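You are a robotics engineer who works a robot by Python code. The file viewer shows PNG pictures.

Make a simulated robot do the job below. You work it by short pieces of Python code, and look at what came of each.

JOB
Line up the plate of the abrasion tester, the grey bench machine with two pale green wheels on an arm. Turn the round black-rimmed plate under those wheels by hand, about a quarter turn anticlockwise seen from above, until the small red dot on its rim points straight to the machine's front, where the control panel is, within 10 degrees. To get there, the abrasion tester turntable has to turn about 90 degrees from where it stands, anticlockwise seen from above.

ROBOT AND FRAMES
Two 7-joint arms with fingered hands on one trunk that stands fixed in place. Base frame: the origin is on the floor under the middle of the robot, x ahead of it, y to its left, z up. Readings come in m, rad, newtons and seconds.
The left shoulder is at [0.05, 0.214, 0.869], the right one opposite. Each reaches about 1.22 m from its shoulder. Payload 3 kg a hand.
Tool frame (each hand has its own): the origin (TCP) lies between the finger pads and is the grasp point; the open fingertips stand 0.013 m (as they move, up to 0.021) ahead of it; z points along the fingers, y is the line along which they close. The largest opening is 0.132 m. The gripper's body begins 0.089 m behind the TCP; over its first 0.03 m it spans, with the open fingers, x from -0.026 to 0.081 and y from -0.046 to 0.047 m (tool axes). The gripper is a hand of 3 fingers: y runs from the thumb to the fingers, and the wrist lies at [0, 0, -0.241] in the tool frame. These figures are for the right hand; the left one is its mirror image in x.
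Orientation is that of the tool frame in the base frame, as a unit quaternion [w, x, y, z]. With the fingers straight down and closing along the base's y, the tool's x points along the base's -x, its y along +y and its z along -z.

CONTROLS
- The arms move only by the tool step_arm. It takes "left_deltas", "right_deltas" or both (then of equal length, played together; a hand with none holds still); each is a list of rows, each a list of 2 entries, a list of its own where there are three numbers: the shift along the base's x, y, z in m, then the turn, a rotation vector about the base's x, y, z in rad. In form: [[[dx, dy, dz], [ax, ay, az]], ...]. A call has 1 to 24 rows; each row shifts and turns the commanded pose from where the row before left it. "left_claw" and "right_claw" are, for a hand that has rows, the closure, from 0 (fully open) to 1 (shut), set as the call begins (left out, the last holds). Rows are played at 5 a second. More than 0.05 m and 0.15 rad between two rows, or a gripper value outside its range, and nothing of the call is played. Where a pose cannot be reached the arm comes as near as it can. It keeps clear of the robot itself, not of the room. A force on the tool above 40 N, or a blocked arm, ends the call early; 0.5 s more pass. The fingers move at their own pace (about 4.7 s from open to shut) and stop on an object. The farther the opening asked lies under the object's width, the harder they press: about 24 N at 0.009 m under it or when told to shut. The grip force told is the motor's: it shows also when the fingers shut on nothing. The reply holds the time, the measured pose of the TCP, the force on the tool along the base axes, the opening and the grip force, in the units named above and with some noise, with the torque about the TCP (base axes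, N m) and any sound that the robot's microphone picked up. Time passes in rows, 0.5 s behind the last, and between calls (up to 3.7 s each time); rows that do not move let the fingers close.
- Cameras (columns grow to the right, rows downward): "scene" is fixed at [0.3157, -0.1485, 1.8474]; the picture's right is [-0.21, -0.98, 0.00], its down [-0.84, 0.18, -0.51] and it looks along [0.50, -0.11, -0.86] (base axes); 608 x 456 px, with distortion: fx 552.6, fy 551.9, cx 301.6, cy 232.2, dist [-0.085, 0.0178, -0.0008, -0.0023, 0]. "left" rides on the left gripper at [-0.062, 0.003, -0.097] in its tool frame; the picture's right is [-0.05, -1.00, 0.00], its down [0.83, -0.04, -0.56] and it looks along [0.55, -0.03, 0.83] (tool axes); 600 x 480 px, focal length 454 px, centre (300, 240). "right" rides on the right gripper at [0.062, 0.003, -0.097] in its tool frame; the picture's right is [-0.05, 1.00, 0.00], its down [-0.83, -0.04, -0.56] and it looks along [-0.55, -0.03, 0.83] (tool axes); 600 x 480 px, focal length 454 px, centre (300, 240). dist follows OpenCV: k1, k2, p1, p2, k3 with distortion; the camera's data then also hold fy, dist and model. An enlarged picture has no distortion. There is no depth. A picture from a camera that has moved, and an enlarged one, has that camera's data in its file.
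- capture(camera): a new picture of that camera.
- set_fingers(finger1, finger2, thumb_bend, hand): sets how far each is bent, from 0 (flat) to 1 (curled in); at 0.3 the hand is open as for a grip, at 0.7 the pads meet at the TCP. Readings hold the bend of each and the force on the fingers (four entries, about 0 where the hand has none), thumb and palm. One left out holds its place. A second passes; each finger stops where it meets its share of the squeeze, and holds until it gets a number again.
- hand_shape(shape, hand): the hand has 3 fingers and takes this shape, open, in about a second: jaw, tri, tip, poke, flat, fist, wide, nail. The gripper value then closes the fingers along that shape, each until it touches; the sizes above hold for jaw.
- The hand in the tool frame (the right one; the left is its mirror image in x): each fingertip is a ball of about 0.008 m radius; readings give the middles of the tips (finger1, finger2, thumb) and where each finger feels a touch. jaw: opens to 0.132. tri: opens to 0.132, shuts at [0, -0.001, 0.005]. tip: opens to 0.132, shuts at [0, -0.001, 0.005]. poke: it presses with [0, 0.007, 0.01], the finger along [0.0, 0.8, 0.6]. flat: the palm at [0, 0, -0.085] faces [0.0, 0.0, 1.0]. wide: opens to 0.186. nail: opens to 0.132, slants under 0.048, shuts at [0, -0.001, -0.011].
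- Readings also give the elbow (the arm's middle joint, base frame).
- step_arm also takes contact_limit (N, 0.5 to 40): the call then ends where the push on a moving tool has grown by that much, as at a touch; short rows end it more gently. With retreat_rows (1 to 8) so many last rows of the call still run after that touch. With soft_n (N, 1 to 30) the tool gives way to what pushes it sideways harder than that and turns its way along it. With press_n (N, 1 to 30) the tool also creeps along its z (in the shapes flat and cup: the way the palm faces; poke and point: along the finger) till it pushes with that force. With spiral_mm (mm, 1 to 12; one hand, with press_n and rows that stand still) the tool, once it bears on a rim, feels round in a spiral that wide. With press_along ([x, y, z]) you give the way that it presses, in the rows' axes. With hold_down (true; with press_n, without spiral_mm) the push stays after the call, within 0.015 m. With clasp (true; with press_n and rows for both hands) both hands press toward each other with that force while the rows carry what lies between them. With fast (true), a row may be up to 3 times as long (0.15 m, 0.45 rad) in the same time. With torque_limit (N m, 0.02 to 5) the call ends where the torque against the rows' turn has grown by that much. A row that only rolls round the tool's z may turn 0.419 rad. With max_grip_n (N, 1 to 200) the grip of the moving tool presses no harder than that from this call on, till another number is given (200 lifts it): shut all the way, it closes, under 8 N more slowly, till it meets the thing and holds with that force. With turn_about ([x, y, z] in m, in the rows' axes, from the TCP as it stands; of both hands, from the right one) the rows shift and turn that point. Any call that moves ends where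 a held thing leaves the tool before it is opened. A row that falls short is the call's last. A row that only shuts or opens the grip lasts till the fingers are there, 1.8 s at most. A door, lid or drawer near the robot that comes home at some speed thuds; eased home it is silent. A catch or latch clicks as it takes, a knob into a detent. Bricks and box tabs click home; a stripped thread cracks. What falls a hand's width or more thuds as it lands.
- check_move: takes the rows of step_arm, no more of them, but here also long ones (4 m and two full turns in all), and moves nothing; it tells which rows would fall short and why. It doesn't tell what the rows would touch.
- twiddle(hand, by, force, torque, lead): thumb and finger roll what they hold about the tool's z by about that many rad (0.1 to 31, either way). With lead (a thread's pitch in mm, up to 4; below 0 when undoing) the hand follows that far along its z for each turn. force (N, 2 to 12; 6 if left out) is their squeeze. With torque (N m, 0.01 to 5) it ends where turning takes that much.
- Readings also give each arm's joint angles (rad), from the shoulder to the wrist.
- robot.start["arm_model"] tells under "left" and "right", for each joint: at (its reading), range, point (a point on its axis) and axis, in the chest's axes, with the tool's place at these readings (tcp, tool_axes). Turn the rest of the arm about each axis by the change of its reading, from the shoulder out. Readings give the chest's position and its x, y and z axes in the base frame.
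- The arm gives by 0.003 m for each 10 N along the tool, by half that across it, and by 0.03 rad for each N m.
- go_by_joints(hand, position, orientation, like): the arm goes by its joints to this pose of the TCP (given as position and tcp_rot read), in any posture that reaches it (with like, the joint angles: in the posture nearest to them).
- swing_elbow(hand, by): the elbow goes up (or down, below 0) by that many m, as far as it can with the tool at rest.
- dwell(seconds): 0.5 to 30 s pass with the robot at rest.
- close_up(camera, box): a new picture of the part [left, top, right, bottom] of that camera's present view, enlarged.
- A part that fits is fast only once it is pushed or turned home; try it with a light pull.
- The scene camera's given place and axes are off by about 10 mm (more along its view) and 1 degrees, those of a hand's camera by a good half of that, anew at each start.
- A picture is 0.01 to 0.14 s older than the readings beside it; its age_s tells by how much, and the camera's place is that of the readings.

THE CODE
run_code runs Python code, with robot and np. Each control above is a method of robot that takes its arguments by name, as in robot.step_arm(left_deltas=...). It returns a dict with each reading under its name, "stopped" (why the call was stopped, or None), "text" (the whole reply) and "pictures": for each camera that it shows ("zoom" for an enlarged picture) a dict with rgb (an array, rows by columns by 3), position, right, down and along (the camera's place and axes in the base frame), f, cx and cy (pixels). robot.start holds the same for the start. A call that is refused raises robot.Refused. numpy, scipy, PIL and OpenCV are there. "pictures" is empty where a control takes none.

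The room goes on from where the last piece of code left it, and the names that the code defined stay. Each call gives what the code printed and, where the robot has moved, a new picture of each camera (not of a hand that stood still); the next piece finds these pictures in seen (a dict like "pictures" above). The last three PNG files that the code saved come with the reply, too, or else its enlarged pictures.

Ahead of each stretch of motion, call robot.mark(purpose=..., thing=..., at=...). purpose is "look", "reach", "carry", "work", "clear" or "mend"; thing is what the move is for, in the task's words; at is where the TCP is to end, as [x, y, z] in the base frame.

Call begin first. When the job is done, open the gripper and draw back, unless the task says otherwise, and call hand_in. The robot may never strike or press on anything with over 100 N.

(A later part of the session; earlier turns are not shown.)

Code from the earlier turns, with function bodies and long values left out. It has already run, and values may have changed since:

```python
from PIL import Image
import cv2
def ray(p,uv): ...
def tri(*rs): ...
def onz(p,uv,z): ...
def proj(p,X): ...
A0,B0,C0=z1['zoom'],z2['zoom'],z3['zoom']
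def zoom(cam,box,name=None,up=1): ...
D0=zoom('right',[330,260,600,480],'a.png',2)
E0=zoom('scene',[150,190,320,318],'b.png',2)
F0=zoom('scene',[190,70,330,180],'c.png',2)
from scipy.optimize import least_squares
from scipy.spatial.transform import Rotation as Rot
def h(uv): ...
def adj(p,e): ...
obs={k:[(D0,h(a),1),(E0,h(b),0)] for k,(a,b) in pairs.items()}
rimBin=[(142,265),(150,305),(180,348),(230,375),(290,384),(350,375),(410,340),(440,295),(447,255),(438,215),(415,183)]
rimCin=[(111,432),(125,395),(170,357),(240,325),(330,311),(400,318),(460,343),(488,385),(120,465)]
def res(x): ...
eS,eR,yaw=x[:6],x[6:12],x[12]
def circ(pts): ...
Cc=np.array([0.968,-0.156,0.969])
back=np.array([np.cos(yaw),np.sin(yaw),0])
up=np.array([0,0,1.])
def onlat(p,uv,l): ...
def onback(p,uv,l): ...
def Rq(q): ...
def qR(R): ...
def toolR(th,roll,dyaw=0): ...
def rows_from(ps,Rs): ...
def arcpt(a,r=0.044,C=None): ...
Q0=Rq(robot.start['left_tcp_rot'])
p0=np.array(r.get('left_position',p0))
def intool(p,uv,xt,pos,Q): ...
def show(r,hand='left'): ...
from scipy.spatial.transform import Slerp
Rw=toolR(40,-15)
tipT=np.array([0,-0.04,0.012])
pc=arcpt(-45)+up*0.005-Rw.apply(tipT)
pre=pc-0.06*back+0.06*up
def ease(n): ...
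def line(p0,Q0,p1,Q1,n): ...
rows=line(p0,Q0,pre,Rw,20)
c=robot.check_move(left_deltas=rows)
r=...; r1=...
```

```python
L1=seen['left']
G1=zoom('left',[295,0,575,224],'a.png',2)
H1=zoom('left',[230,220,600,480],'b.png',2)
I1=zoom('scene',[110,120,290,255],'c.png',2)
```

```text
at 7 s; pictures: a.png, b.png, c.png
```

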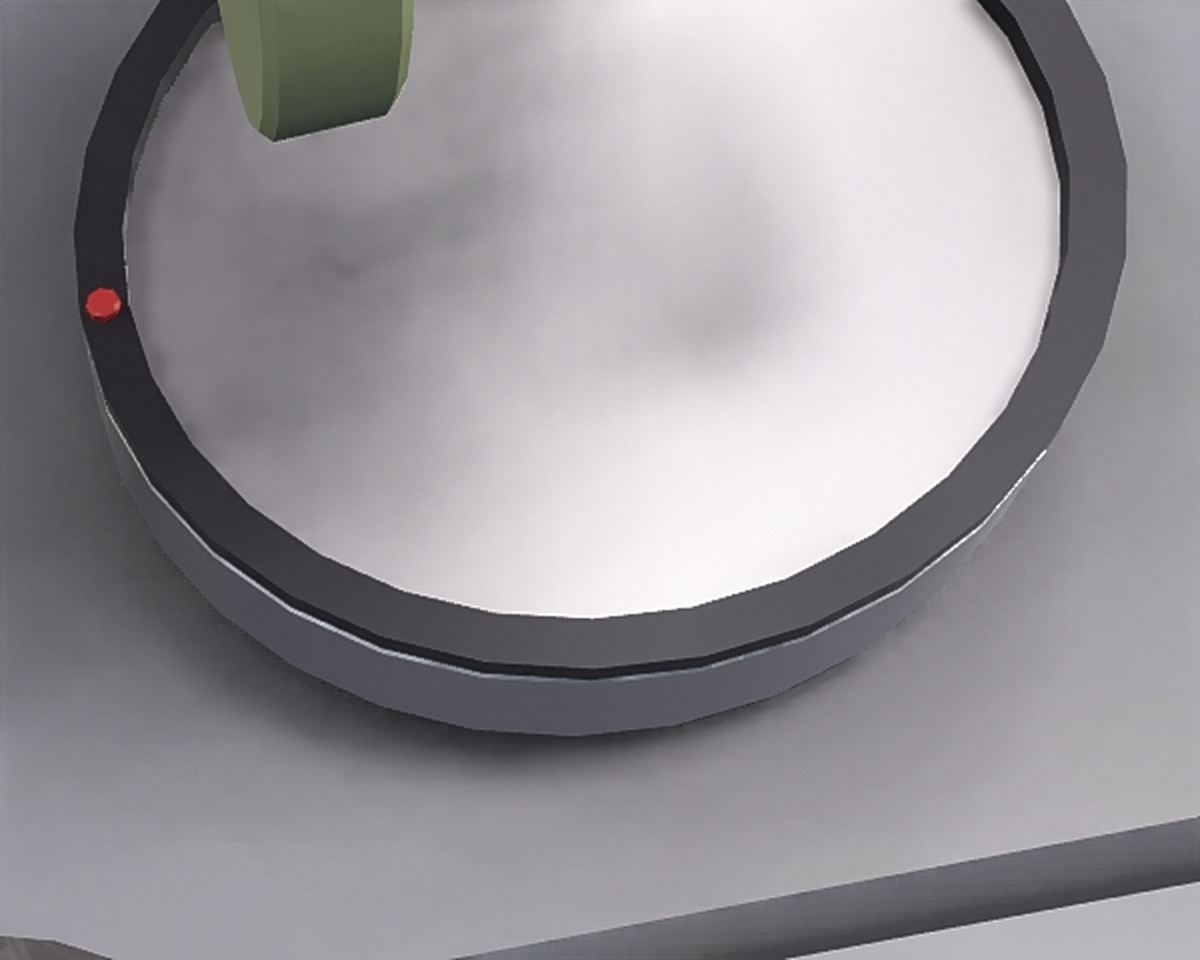

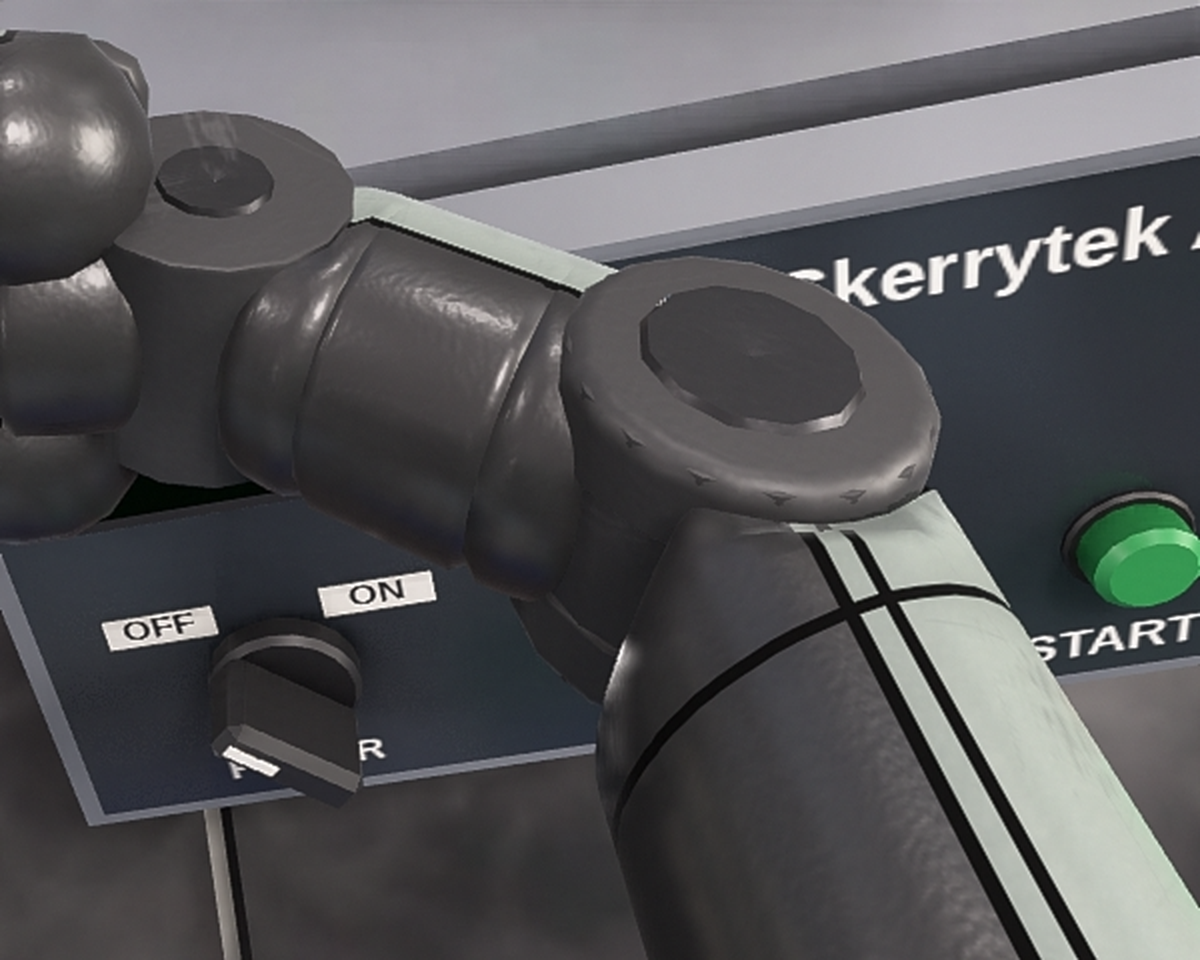

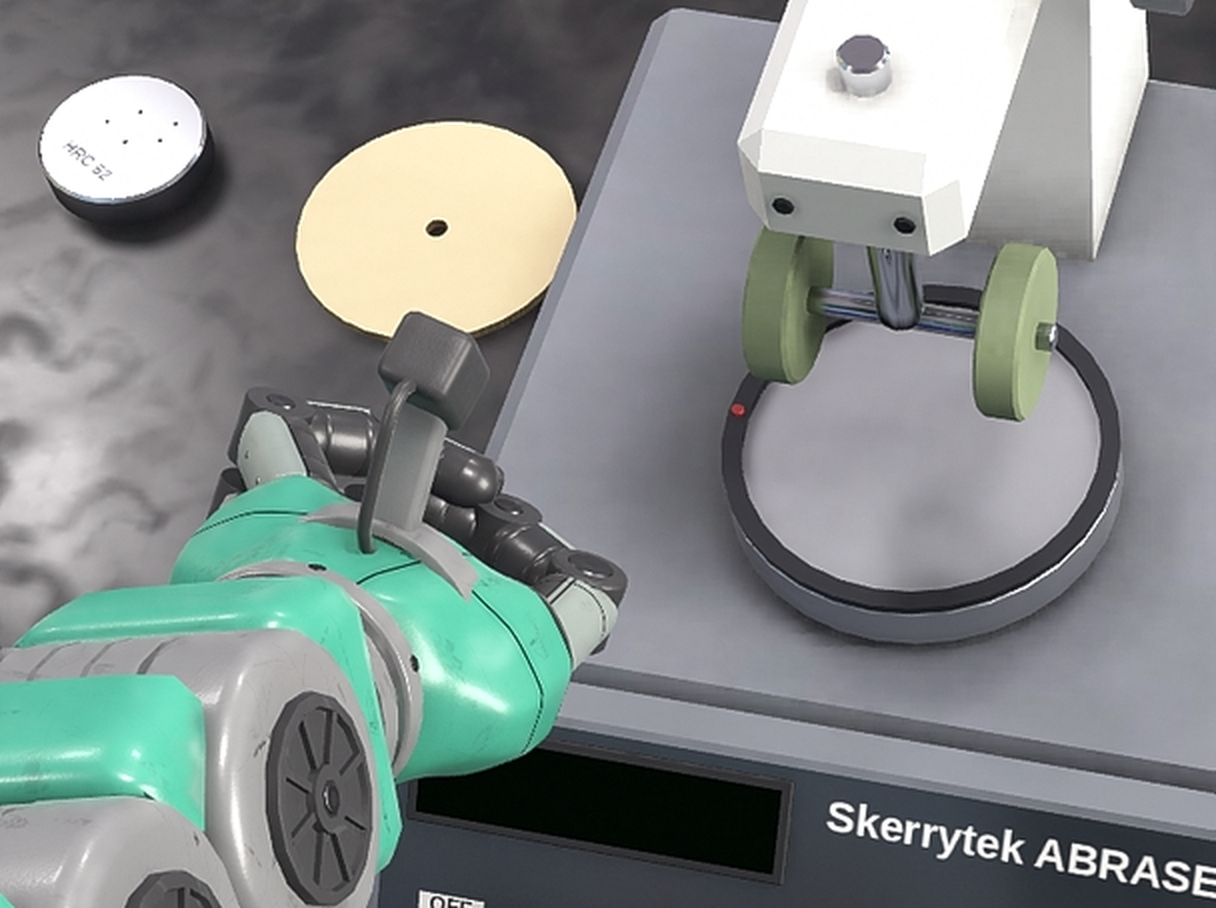

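```python
p1=np.array(r1['left_position']);Q1=Rq(r1['left_tcp_rot'])
obs['dot'].append((G1,h((102,302)),2))
obs['on'].append((H1,h((377,593)),2))
obs['green'].append((H1,h((1146,571)),2))
obs['off']=[(H1,h((160,628)),2),(E0,h((191,460)),0)]
obs['pbl']=[(H1,h((104,816)),2),(E0,h((103,604)),0)]
obs['tan']=[(L1,(126.3,64.3),2),(I1,h((437,228)),0)]
obs['tdip']=[(H1,h((215,180)),2),(I1,h((511,505)),0)]
obs['tpip']=[(H1,h((753,353)),2),(I1,h((592,566)),0)]
names=list(obs)
rimG=[h(u) for u in[(131,310),(152,380),(192,445),(248,504),(321,554),(405,591),(497,612),(594,619),(692,607),(787,579),(875,533),(949,476),(1005,410),(1043,337),(1067,250),(1068,168),(1050,95),(122,238),(132,165),(160,95)]]
def res2(x):
    es=[x[:6],x[6:12],x[12:18]];yaw=x[18];C=x[19:22];ri=x[22];P=dict(zip(names,x[23:].reshape(-1,3)))
    r=[]
    for k in names:
        for p,uv,c in obs[k]:
            r+=list((proj(adj(p,es[c]),P[k])[0]-uv)/p['f']/[0.0006,0.001,0.0015][c])
    r+=list(es[0][:3]/0.008)+list(es[0][3:]/0.012)
    for e in es[1:]:r+=list(e[:3]/0.004)+list(e[3:]/0.007)
    lat=np.array([-np.sin(yaw),np.cos(yaw),0]);back=np.array([np.cos(yaw),np.sin(yaw),0])
    def online(P0,d,p,uv,c):
        o,dd=ray(adj(p,es[c]),uv);n=np.cross(P0-o,d);n/=np.linalg.norm(n);return dd@n/0.001
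    r+=[online(P['ptr'],lat,E0,h((131,239)),0),online(P['pbr'],lat,E0,h((103,604)),0),online(P['tfr'],lat,E0,h((169,174)),0),
        online(P['tfr'],lat,D0,h((1199,697)),1),online(P['pbr'],lat,D0,h((1160,231)),1),
        online(P['tfr'],back,F0,h((1152,563)),0),online(P['tfr'],back,D0,h((167,958)),1),
        online(P['tfr'],lat,G1,h((455,958)),2),online(P['tfr'],lat,G1,h((1198,817)),2)]
    for a,b in[('red','green'),('led1','led2'),('on','off'),('pbl','pbr')]:
        r+=[(P[a]-P[b])[2]/0.0005,(P[a]-P[b])@back/0.0005]
    r+=[(P['bolt']-P['bolt2'])[2]/0.0005,(P['bolt']-P['bolt2'])@lat/0.0005,(P['ptr']-P['pbr'])@lat/0.0003,(P['tan']-P['disc'])[2]/0.002]
    for p,c,us in[(G1,2,rimG),(B0,0,rimBin),(C0,1,rimCin)]:
        q=adj(p,es[c]);r+=[(np.linalg.norm(onz(q,u,C[2])-C)-ri)/0.0006 for u in us]
    f1=p1+Q1.apply(r1['left_fingertips'][0])
    r+=list((proj(adj(I1,es[0]),f1)[0]-h((477,478)))/I1['f']/0.002)+list((proj(adj(L1,es[2]),f1)[0]-(240,231))/6)
    return np.array(r)
x0=np.r_[eS,eR,np.zeros(6),yaw,Cc,0.0525,np.concatenate([tri(*[ray(adj(p,[eS,eR,np.zeros(6)][c]),uv) for p,uv,c in obs[k]])[0] for k in names])]
s=least_squares(res2,x0);x=s.x;sd=np.sqrt(np.diag(np.linalg.inv(s.jac.T@s.jac)))
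print(s.cost,len(s.fun),x[:18].reshape(3,6),np.degrees(x[18]),x[19:23],sd[19:23])
P=dict(zip(names,x[23:].reshape(-1,3)))
for k in('dot','tfr','disc','tan'):print(k,P[k])
for k in('tdip','tpip'):print(k,Q1.inv().apply(P[k]-p1))
eS,eR,eL,yaw,Cc,ri=x[:6],x[6:12],x[12:18],x[18],x[19:22],x[22]
back=np.array([np.cos(yaw),np.sin(yaw),0]);lat=np.array([-np.sin(yaw),np.cos(yaw),0])
def ang(X):d=np.array(X)-Cc;return np.degrees(np.arctan2(-d@lat,-d@back)),np.hypot(d[0],d[1]),d[2]
print('dot angle',ang(P['dot']))
```

```text
18.874607792518727 177 [[-0.0029  0.0029  0.0025  0.002  -0.0144  0.0151]
 [ 0.0029 -0.0038 -0.003  -0.0036 -0.0049 -0.0042]
 [-0.0013  0.0029  0.0017  0.002   0.0062 -0.0071]] -22.557256936893616 [ 0.9839 -0.1593  0.9589  0.0538] [0.0024 0.0013 0.0037 0.0004]
dot [ 1.0061 -0.1065  0.9605]
tfr [ 0.8583 -0.2497  0.9348]
disc [ 0.7358 -0.3155  0.8239]
tan [ 1.2161 -0.003   0.8242]
tdip [-0.0109  0.0028 -0.0259]
tpip [-0.011  -0.0263 -0.0412]
dot angle (np.float64(-90.28127368545772), np.float64(0.057250207774405176), np.float64(0.0016350402094296168))
at 7 s; pictures: none, as the robot has not moved
```

```python
robot.mark(purpose='mend',thing='free the thumb to turn the plate',at=[float(v) for v in pre])
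r=robot.hand_shape(shape='jaw',hand='left');show(r);r2=r
```

```text
t 8.1 stopped None
  left_position [0.9091, -0.0549, 1.0503]
  left_tcp_rot [0.421, 0.294, 0.857, -0.028]
  left_wrist_force [0.3, -0.6, -0.2]
  left_torque [-0.01, -0.01, -0.01]
  left_opening 0.1321
  left_finger_force 0.1
  left_shape jaw
  left_bend [0.29, 0.29, 0.3]
  left_finger forces [0.1, 0.0, 0.1, 0.0, 0.0, 0.0]
  left_fingertips [[-0.0118, 0.0741, 0.006], [0.0119, 0.0736, 0.0063], [0.0006, -0.0741, 0.0046]]
  left_joint angles [-0.365, 0.276, 0.073, 0.237, 0.093, 0.166, 1.061]
  left_elbow [0.4785, 0.0975, 1.3009]
at 8 s; pictures: scene, left
```

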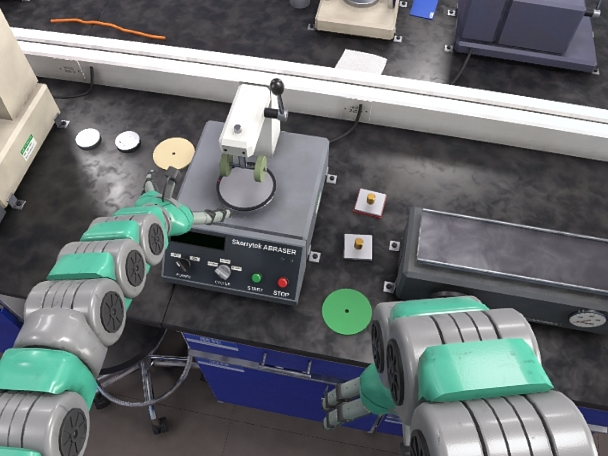

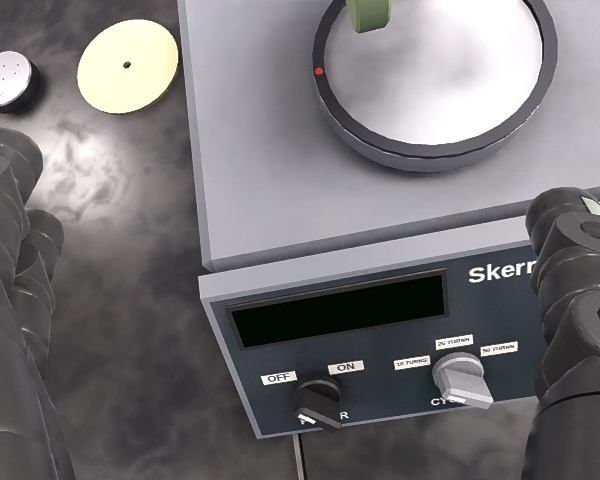

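```python
tipT=np.array([0,-0.0745,0.0044])
Ra=toolR(37,-15)
A_START=-46
hov=arcpt(A_START)+up*(0.006+0.012)
t0=pre+Rw.apply(tipT)
ctrl=hov+up*0.035-back*0.005
sl=Slerp([0,1],Rot.concatenate([Rw,Ra]))
ss=np.clip(ease(9),0,1)
Rs=[sl(t) for t in ss]
ps=[(1-t)**2*t0+2*t*(1-t)*ctrl+t*t*hov-R.apply(tipT) for t,R in zip(ss,Rs)]
rows=rows_from(ps,Rs)
c=robot.check_move(left_deltas=rows);print(c['text'])
assert c['text'].startswith('every row')
robot.mark(purpose='reach',thing='round black-rimmed plate of the abrasion tester',at=[float(v) for v in ps[-1]-up*0.012])
r=robot.step_arm(left_deltas=rows);show(r);r3=r
if r['stopped'] is None:
    r=robot.step_arm(left_deltas=[[[0,0,-0.002],[0,0,0]]]*12,contact_limit=2.5);show(r);r4=r
def thumb(r):return np.array(r['left_position'])+Rq(r['left_tcp_rot']).apply(r['left_fingertips'][2])
print(thumb(r),ang(thumb(r)))
J=zoom('scene',[170,130,300,228],'a.png',2)
```

```text
every row is in reach
left fingertips at the last pose, as now bent (base frame): [[1.05, -0.001, 1.016], [1.04, 0.01, 0.997], [0.968, -0.118, 0.977]]
t 10.2 stopped None
  left_position [1.0028, -0.0559, 0.995]
  left_tcp_rot [0.443, 0.289, 0.848, -0.03]
  left_wrist_force [-0.3, 0.3, 0.1]
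  left_torque [-0.01, -0.04, 0.02]
  left_opening 0.1321
  left_finger_force 0.1
  left_shape jaw
  left_bend [0.29, 0.29, 0.28]
  left_finger forces [0.0, 0.1, 0.1, 0.0, 0.0, 0.0]
  left_fingertips [[-0.0123, 0.0733, 0.0054], [0.0125, 0.0737, 0.0047], [0.0009, -0.0754, 0.0042]]
  left_joint angles [-0.44, 0.403, 0.14, 0.091, 0.182, 0.222, 0.955]
  left_elbow [0.5536, 0.0791, 1.1929]
  left joints allow a turn about the tool's z of [4.189, -2.094]
 | left joints allow a turn about the tool's z of: [4.189, -2.094]
t 12.3 stopped stopped in row 8 (left hand): the force on the tool changed by as much as was asked; the commanded pose now lies on the row's line, as far along as the tool got
  left_position [1.003, -0.0555, 0.9831]
  left_tcp_rot [0.442, 0.289, 0.848, -0.03]
  left_wrist_force [0.7, -0.3, 0.9]
  left_torque [0.02, 0.0, 0.01]
  left_opening 0.1321
  left_finger_force 0.0
  left_shape jaw
  left_bend [0.29, 0.29, 0.28]
  left_finger forces [0.1, 0.0, 0.0, 0.1, 0.1, 0.0]
  left_fingertips [[-0.0123, 0.0733, 0.0054], [0.0125, 0.0737, 0.0047], [0.0009, -0.0754, 0.0042]]
  left_joint angles [-0.438, 0.403, 0.14, 0.101, 0.194, 0.209, 0.939]
  left_elbow [0.5483, 0.0803, 1.188]
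  left joints allow a turn about the tool's z of [4.363, -2.094]
 | left joints allow a turn about the tool's z of: [4.363, -2.094]
 | stopped in row 8 (left hand): the force on the tool changed by as much as was asked; the commanded pose now lies on the row's line, as far along as the tool got
[ 0.9667 -0.119   0.9644] (np.float64(-44.28608285812716), np.float64(0.04379647192327822), np.float64(0.005535237189836395))
at 12 s; pictures: scene, left, a.png
```

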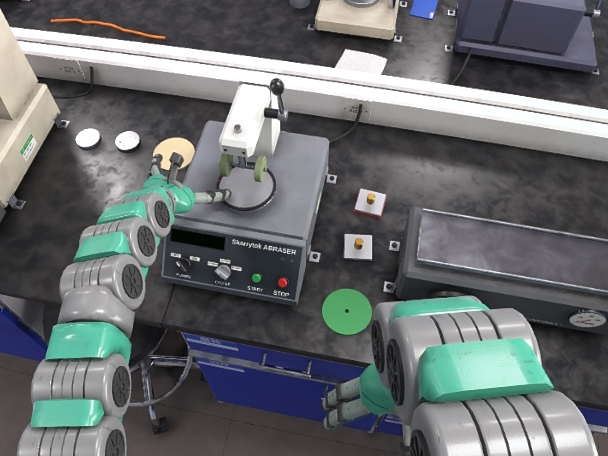

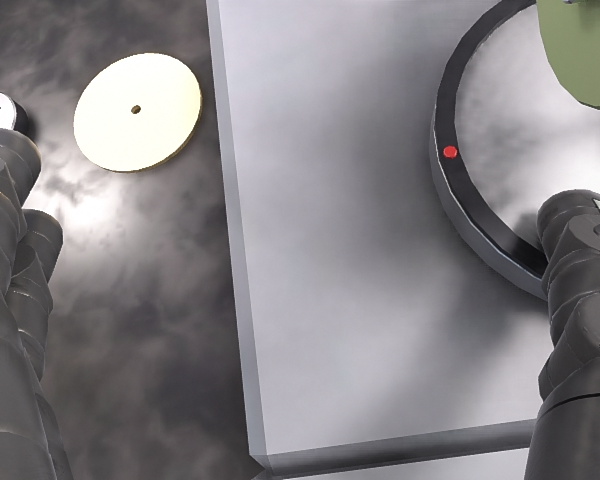

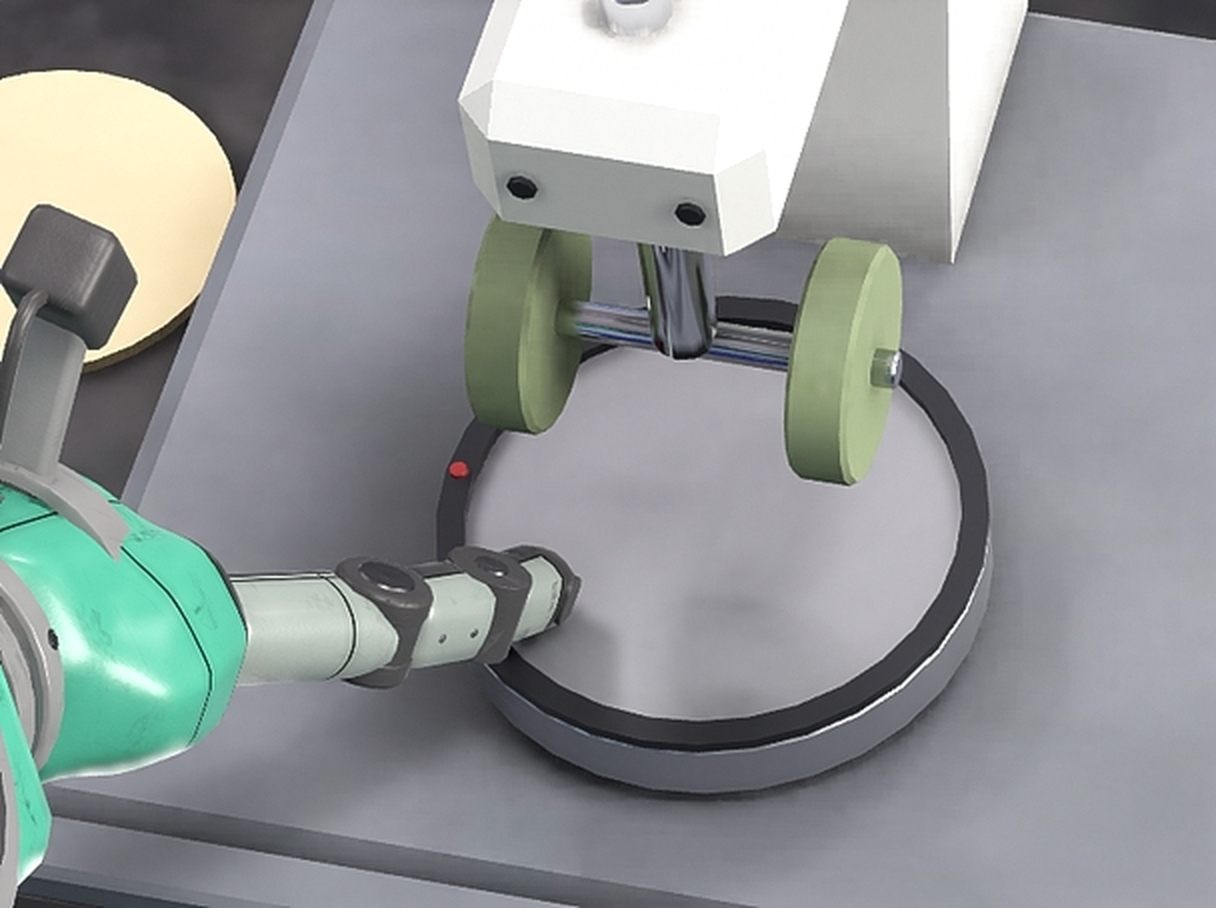

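```python
def dotang(p,e):
    q=adj(p,e);im=p['rgb'].astype(int)
    m=((im[...,0]-np.maximum(im[...,1],im[...,2]))>70).astype(np.uint8)
    n,lab,st,cen=cv2.connectedComponentsWithStats(m);out=[]
    for i in range(1,n):
        a=ang(onz(q,cen[i],Cc[2]+0.0012))
        if st[i,4]>5 and abs(a[1]-0.057)<0.012:out.append((round(float(a[0]),1),round(float(a[1]),4)))
    return out
print('dot',dotang(J,eS),dotang(seen['left'],eL),'thumb px',proj(adj(J,eS),thumb(r4))*2)
tipT=np.array(r4['left_fingertips'][2])
def arc_rows(a0,a1,y0,y1,n,rad=0.044):
    ts=np.linspace(0,1,n+1)
    Rs=[toolR(37,-15,y0+(y1-y0)*t) for t in ts]
    ps=[arcpt(a0+(a1-a0)*t,rad)+up*0.0055-R.apply(tipT) for t,R in zip(ts,Rs)]
    return ps,Rs,rows_from(ps,Rs)
a0=ang(thumb(r4))[0]
ps,Rs,rows=arc_rows(a0,a0+95,0,26,19)
for p,R in list(zip(ps,Rs))[::3]+[(ps[-1],Rs[-1])]:
    X=p+R.apply([-0.081,0,-0.089])-Cc;print('camera corner',np.array([X@back,X@lat,X[2]]))
c=robot.check_move(left_deltas=rows);print(c['text']);assert c['text'].startswith('every row')
ps,Rs,rows=arc_rows(a0,a0+55,0,15,11)
robot.mark(purpose='work',thing='round black-rimmed plate of the abrasion tester',at=[float(v) for v in ps[-1]])
r=robot.step_arm(left_deltas=[[[0,0,-0.001],[0,0,0]],[[0,0,0],[0,0,0]]]+rows,press_n=6,press_along=[0,0,-1]);show(r);r5=r
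J=zoom('scene',[170,130,300,228],'a.png',2)
print('thumb',ang(thumb(r)),'dot',dotang(J,eS),dotang(robot.capture(camera='left')['pictures']['left'],eL))
```

```text
dot [(-90.8, 0.058)] [(-89.9, 0.0579)] thumb px [[536.6162 594.4762]]
camera corner [-0.0466  0.0824  0.1404]
camera corner [-0.0571  0.0719  0.1404]
camera corner [-0.0649  0.0598  0.1404]
camera corner [-0.0697  0.0467  0.1404]
camera corner [-0.0714  0.0333  0.1404]
camera corner [-0.0701  0.0206  0.1404]
camera corner [-0.0659  0.0092  0.1404]
camera corner [-0.064   0.0057  0.1404]
every row is in reach
left fingertips at the last pose, as now bent (base frame): [[0.968, -0.038, 1.004], [0.954, -0.032, 0.986], [0.946, -0.18, 0.965]]
t 15.5 stopped None
  left_position [0.9601, -0.0786, 0.9814]
  left_tcp_rot [0.444, 0.171, 0.879, 0.025]
  left_wrist_force [1.5, 0.2, 5.4]
  left_torque [-0.45, 0.09, 0.1]
  left_opening 0.1318
  left_finger_force 0.0
  left_shape jaw
  left_bend [0.29, 0.29, 0.3]
  left_finger forces [0.0, 0.1, 0.0, 0.0, 5.8, 0.0]
  left_fingertips [[-0.0123, 0.0733, 0.0054], [0.0125, 0.0737, 0.0047], [0.0004, -0.0759, 0.0039]]
  left_touch [None, None, [0.0044, -0.0839, 0.01]]
  left_joint angles [-0.658, 0.354, 0.204, 0.169, -0.543, 0.161, 1.752]
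  left_elbow [0.5038, 0.0262, 1.2173]
  left joints allow a turn about the tool's z of [4.887, -1.571]
 | left joints allow a turn about the tool's z of: [4.887, -1.571]
thumb (np.float64(10.437890407363739), np.float64(0.04304366837637774), np.float64(0.004987324938045767)) dot [(-58.3, 0.0573)] [(-58.1, 0.0581)]
at 16 s; pictures: scene, left, a.png
```

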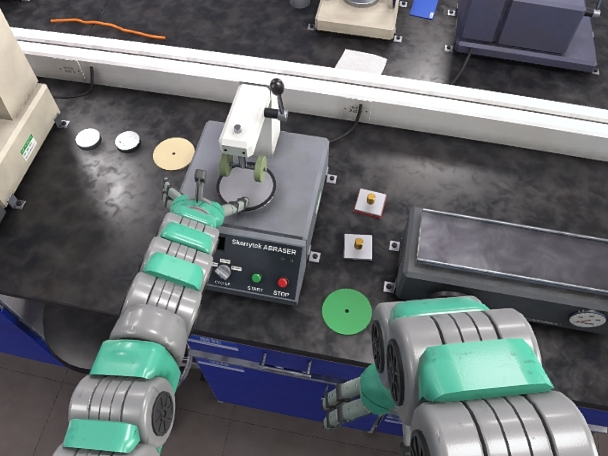

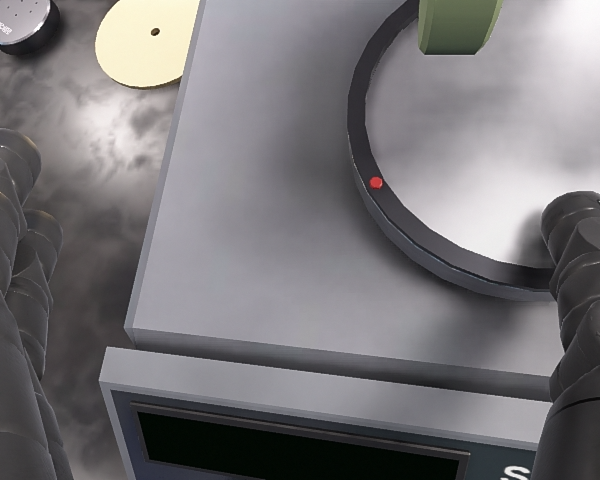

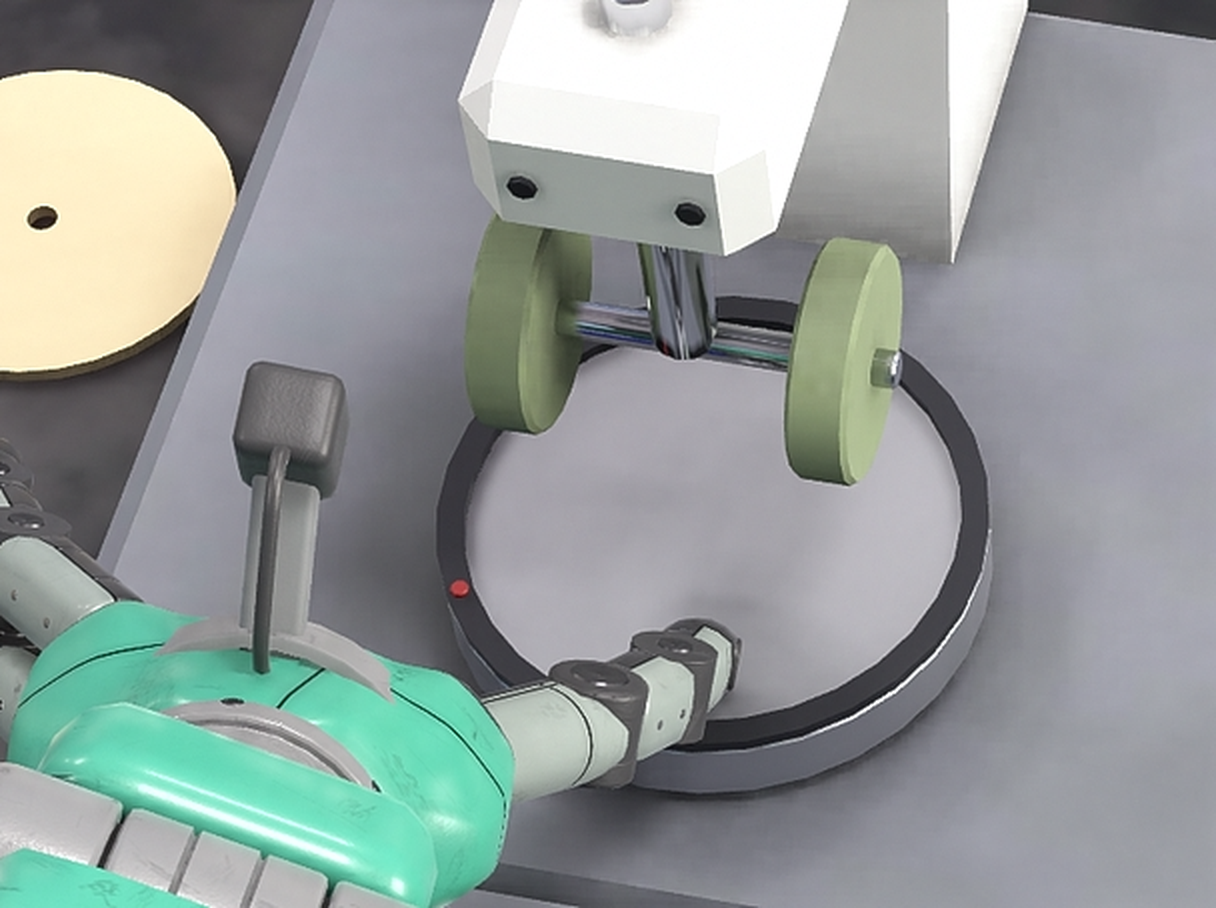

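```python
def pose(a,dy,roll,rad=0.044):
    R=toolR(37,roll,dy);return arcpt(a,rad)+up*0.0055-R.apply(tipT),R
def mk(keys):
    pr=[pose(*k) for k in keys];ps=[p for p,R in pr];Rs=[R for p,R in pr];return ps,Rs,rows_from(ps,Rs)
a1=a0+55
da=np.r_[0,np.cumsum([0.5,1,1.5,2]+[3]*11)]
rl=np.r_[-15,-11,-7,-4,[-2]*12]
keys=[(a1+d,15+d*10/58,ro,0.044+0.0015*min(1,d/15)) for d,ro in zip(da,rl)]
ps,Rs,rows=mk(keys+[(a1+70,27,-2,0.0455)])
c=robot.check_move(left_deltas=rows);print(c['text']);assert c['text'].startswith('every row')
for p,R in list(zip(ps,Rs))[::4]:
    print([np.array([X@back,X@lat,X[2]]) for X in p+R.apply([[-0.081,0,-0.089],[0.012,0.074,0.005]])-Cc])
ps,Rs,rows=mk(keys)
robot.mark(purpose='work',thing='round black-rimmed plate of the abrasion tester',at=[float(v) for v in ps[-1]])
r=robot.step_arm(left_deltas=rows,press_n=9,press_along=[0,0,-1]);show(r);r6=r
J=zoom('scene',[170,130,300,228],'a.png',2)
print('thumb',ang(thumb(r)),'dot',dotang(J,eS),dotang(robot.capture(camera='left')['pictures']['left'],eL))
```

```text
every row is in reach
left fingertips at the last pose, as now bent (base frame): [[0.96, -0.049, 0.975], [0.945, -0.049, 0.956], [0.96, -0.199, 0.962]]
[array([-0.0712,  0.0378,  0.1404]), array([-0.0645,  0.1385,  0.0273])]
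[array([-0.0853,  0.0512,  0.1291]), array([-0.0865,  0.1312,  0.0003])]
[array([-0.085 ,  0.0406,  0.1291]), array([-0.0891,  0.1204,  0.0003])]
[array([-0.082 ,  0.031 ,  0.1291]), array([-0.0889,  0.1106,  0.0003])]
[array([-0.0613,  0.009 ,  0.1291]), array([-0.0779,  0.0872,  0.0003])]
t 19.0 stopped None
  left_position [0.9423, -0.103, 0.966]
  left_tcp_rot [0.448, 0.014, 0.894, -0.007]
  left_wrist_force [1.8, 2.2, 12.0]
  left_torque [-0.95, -0.05, 0.17]
  left_opening 0.1316
  left_finger_force 0.0
  left_shape jaw
  left_bend [0.29, 0.29, 0.3]
  left_finger forces [0.1, 0.0, 0.0, 0.1, 11.3, 0.0]
  left_fingertips [[-0.0123, 0.0733, 0.0054], [0.0125, 0.0737, 0.0047], [-0.0002, -0.0751, 0.0043]]
  left_touch [None, None, [0.0049, -0.0827, 0.0102]]
  left_joint angles [-0.951, 0.38, 0.346, 0.119, -0.733, 0.194, 2.154]
  left_elbow [0.4816, -0.0219, 1.1846]
  left joints allow a turn about the tool's z of [5.411, -1.222]
 | left joints allow a turn about the tool's z of: [5.411, -1.222]
thumb (np.float64(47.610679538224126), np.float64(0.04458763397498048), np.float64(0.004703793243752474)) dot [(-25.9, 0.057)] [(-25.7, 0.0574)]
at 19 s; pictures: scene, left, a.png
```

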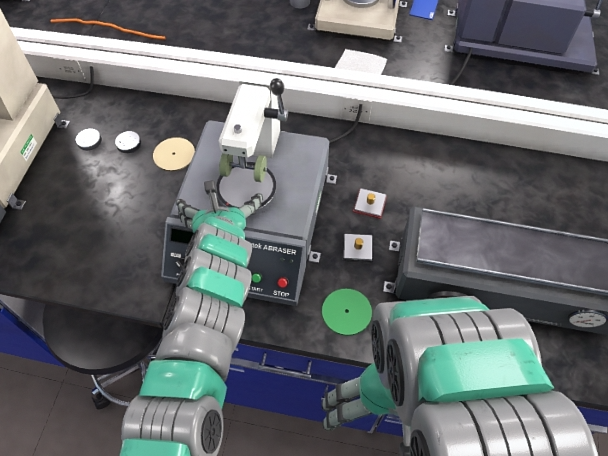

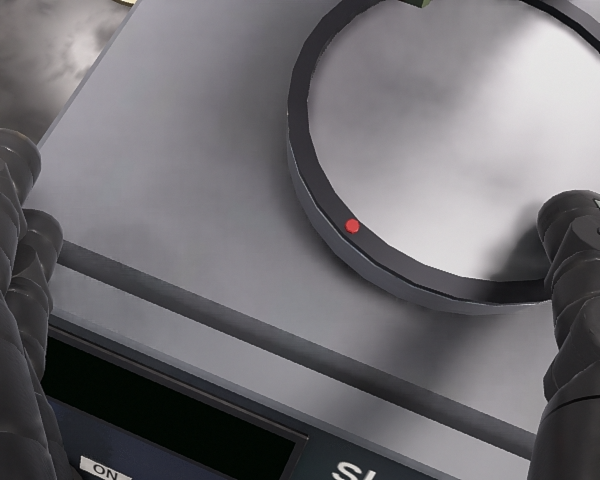

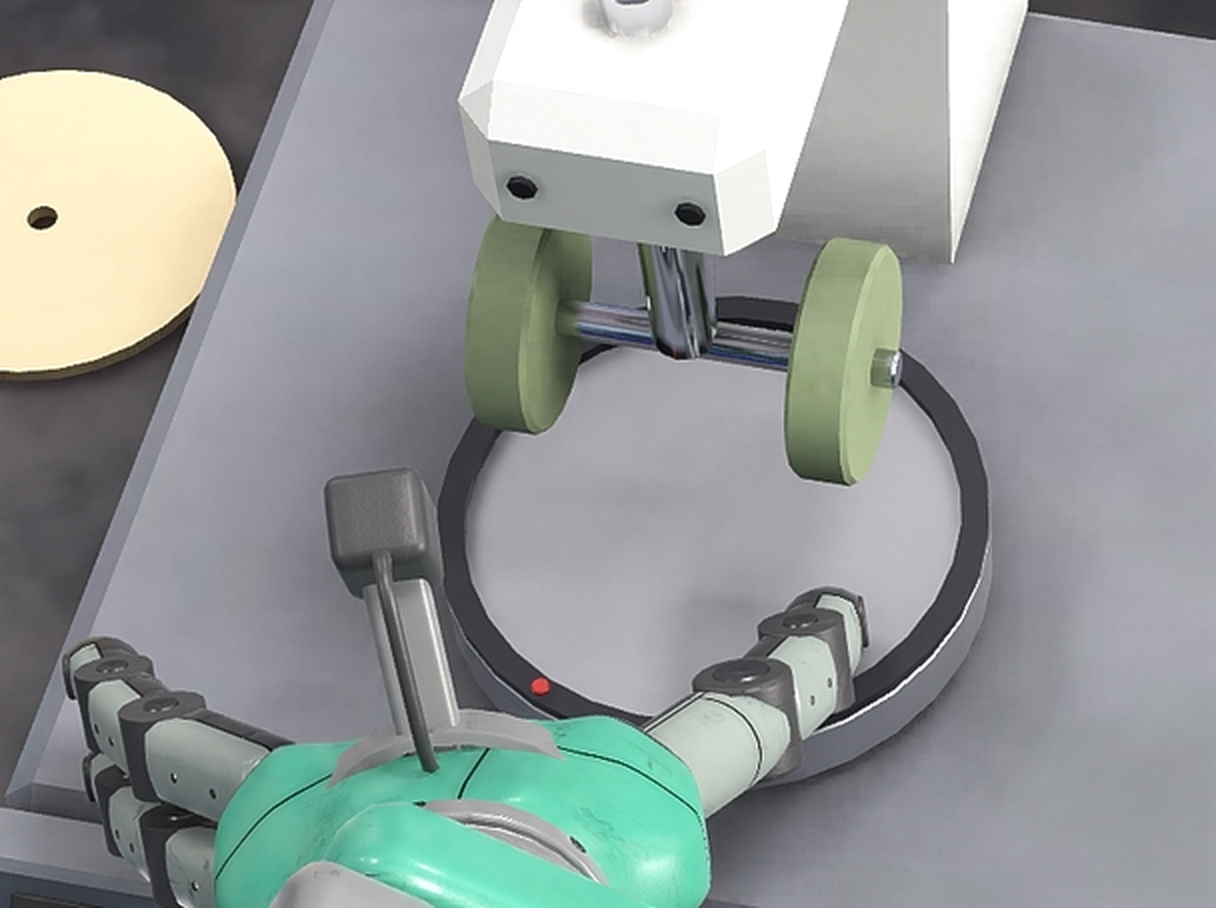

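```python
a2,y2=keys[-1][:2]
da=np.r_[0,np.cumsum([1.5]+[2.5]*10+[1.5])]
keys2=[(a2+d,y2+d*5/28,-2,0.0455) for d in da]
ps,Rs,rows=mk(keys2)
c=robot.check_move(left_deltas=rows);print(c['text']);assert c['text'].startswith('every row')
robot.mark(purpose='work',thing='round black-rimmed plate of the abrasion tester',at=[float(v) for v in ps[-1]])
r=robot.step_arm(left_deltas=rows,press_n=10,press_along=[0,0,-1]);show(r);r7=r
J=zoom('scene',[170,130,300,228],'a.png',2)
print('thumb',ang(thumb(r)),'dot',dotang(J,eS),dotang(robot.capture(camera='left')['pictures']['left'],eL))
```

```text
every row is in reach
left fingertips at the last pose, as now bent (base frame): [[0.958, -0.047, 0.97], [0.944, -0.047, 0.951], [0.958, -0.196, 0.957]]
t 21.8 stopped None
  left_position [0.9509, -0.121, 0.9661]
  left_tcp_rot [0.446, -0.022, 0.895, 0.015]
  left_wrist_force [1.0, 2.8, 9.5]
  left_torque [-0.76, -0.07, 0.09]
  left_opening 0.1316
  left_finger_force 0.0
  left_shape jaw
  left_bend [0.29, 0.29, 0.3]
  left_finger forces [0.0, 0.0, 0.0, 0.0, 9.1, 0.1]
  left_fingertips [[-0.0123, 0.0733, 0.0054], [0.0125, 0.0737, 0.0047], [0.0008, -0.0762, 0.0042]]
  left_touch [None, None, [0.0049, -0.0839, 0.0094]]
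  left_joint angles [-0.941, 0.426, 0.302, 0.063, -0.66, 0.25, 2.201]
  left_elbow [0.4866, -0.0562, 1.1609]
  left joints allow a turn about the tool's z of [5.411, -1.047]
 | left joints allow a turn about the tool's z of: [5.411, -1.047]
thumb (np.float64(77.78760198160496), np.float64(0.045802179517629334), np.float64(0.0035021743112477743)) dot [] [(-3.0, 0.0572)]
at 22 s; pictures: scene, left, a.png
```

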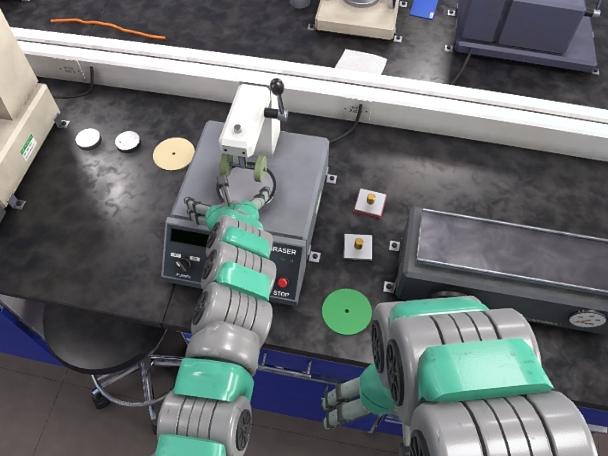

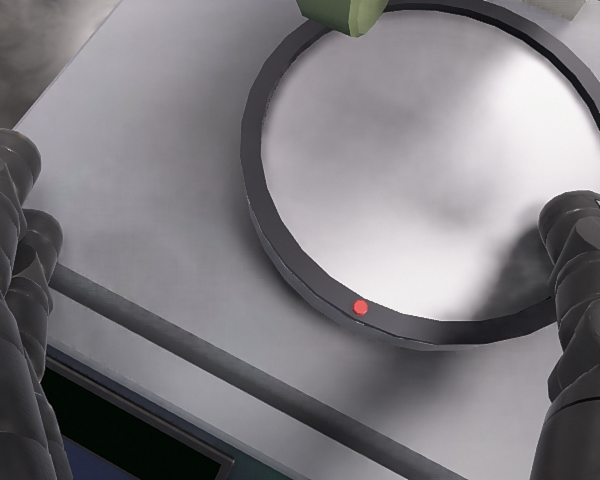

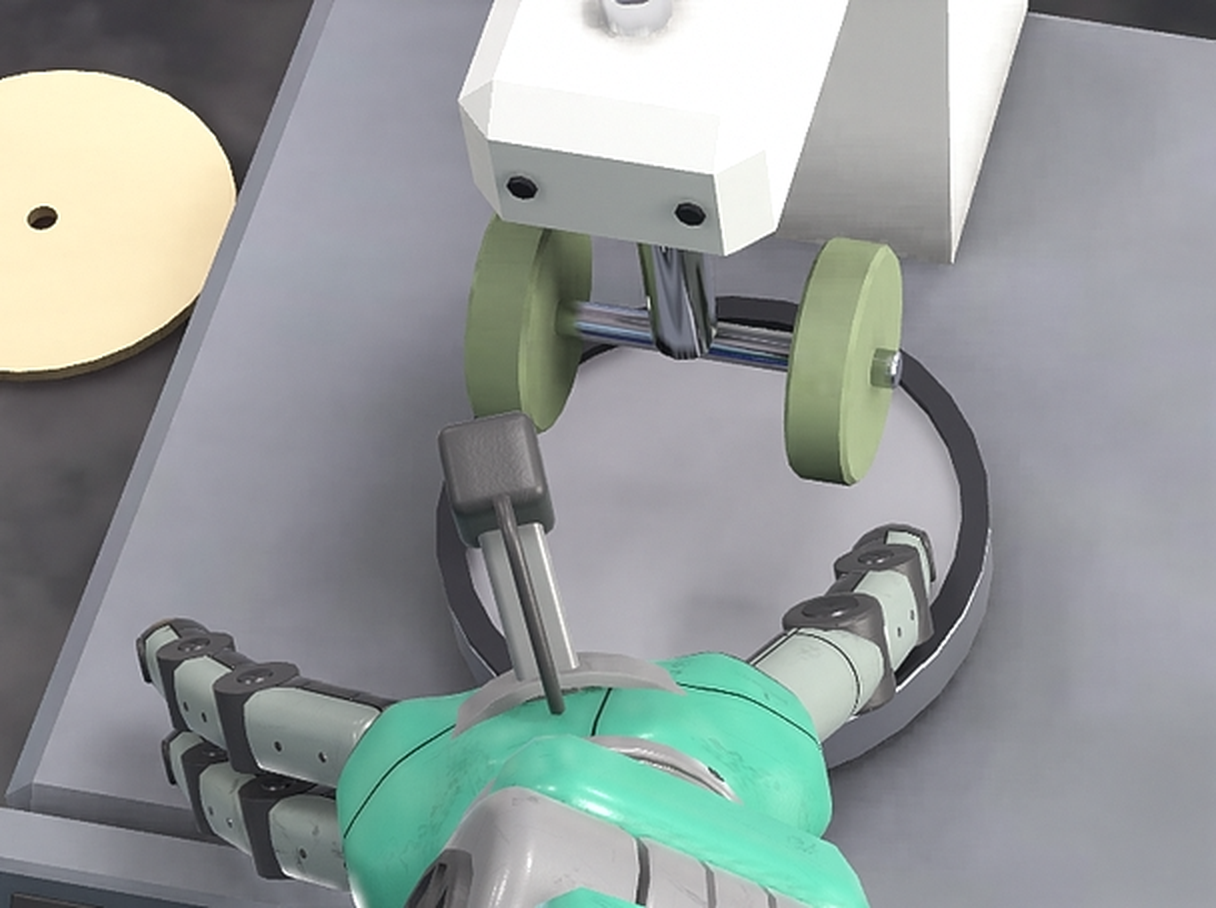

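```python
Re=Rs[-1];pe=np.array(r7['left_position'])-up*0.005
zt=Re.apply([0,0,1])
b0=pe+up*0.011;b1=b0-0.09*zt;b2=np.array([0.78,0.03,1.12])
Rend=toolR(42,-2,12)
ss=np.clip(ease(13),0,1);sl=Slerp([0,1],Rot.concatenate([Re,Rend]))
ps=[pe,pe+up*0.003,pe+up*0.007]+[(1-t)**2*b0+2*t*(1-t)*b1+t*t*b2 for t in ss]
Rs=[Re]*3+[sl(t*t) for t in ss]
rows=rows_from(ps,Rs)
c=robot.check_move(left_deltas=rows);print(c['text']);assert c['text'].startswith('every row')
robot.mark(purpose='clear',thing='round black-rimmed plate of the abrasion tester',at=[float(v) for v in b2])
r=robot.step_arm(left_deltas=rows);show(r)
J=zoom('scene',[190,140,310,230],'a.png',2)
K=zoom('scene',[150,70,350,320],'b.png',2)
print('dot',dotang(J,eS),'start',dotang(B0,eS))
```

```text
every row is in reach
left fingertips at the last pose, as now bent (base frame): [[0.806, 0.099, 1.127], [0.791, 0.103, 1.109], [0.767, -0.045, 1.115]]
t 25.6 stopped None
  left_position [0.7803, 0.0294, 1.1187]
  left_tcp_rot [0.404, 0.101, 0.909, -0.031]
  left_wrist_force [-0.2, 0.3, 0.7]
  left_torque [-0.03, 0.0, 0.06]
  left_opening 0.1317
  left_finger_force 0.0
  left_shape jaw
  left_bend [0.29, 0.29, 0.3]
  left_finger forces [0.1, 0.1, 0.0, 0.1, 0.1, 0.0]
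  left_fingertips [[-0.0123, 0.0733, 0.0054], [0.0125, 0.0737, 0.0047], [-0.0007, -0.0752, 0.0038]]
  left_joint angles [-0.929, 0.061, 0.524, 0.319, -1.517, 0.276, 2.232]
  left_elbow [0.3683, 0.2122, 1.3417]
  left joints allow a turn about the tool's z of [5.236, -0.698]
 | left joints allow a turn about the tool's z of: [5.236, -0.698]
dot [(-0.6, 0.0569)] start [(-90.6, 0.0579)]
at 26 s; pictures: scene, left, a.png, b.png
```

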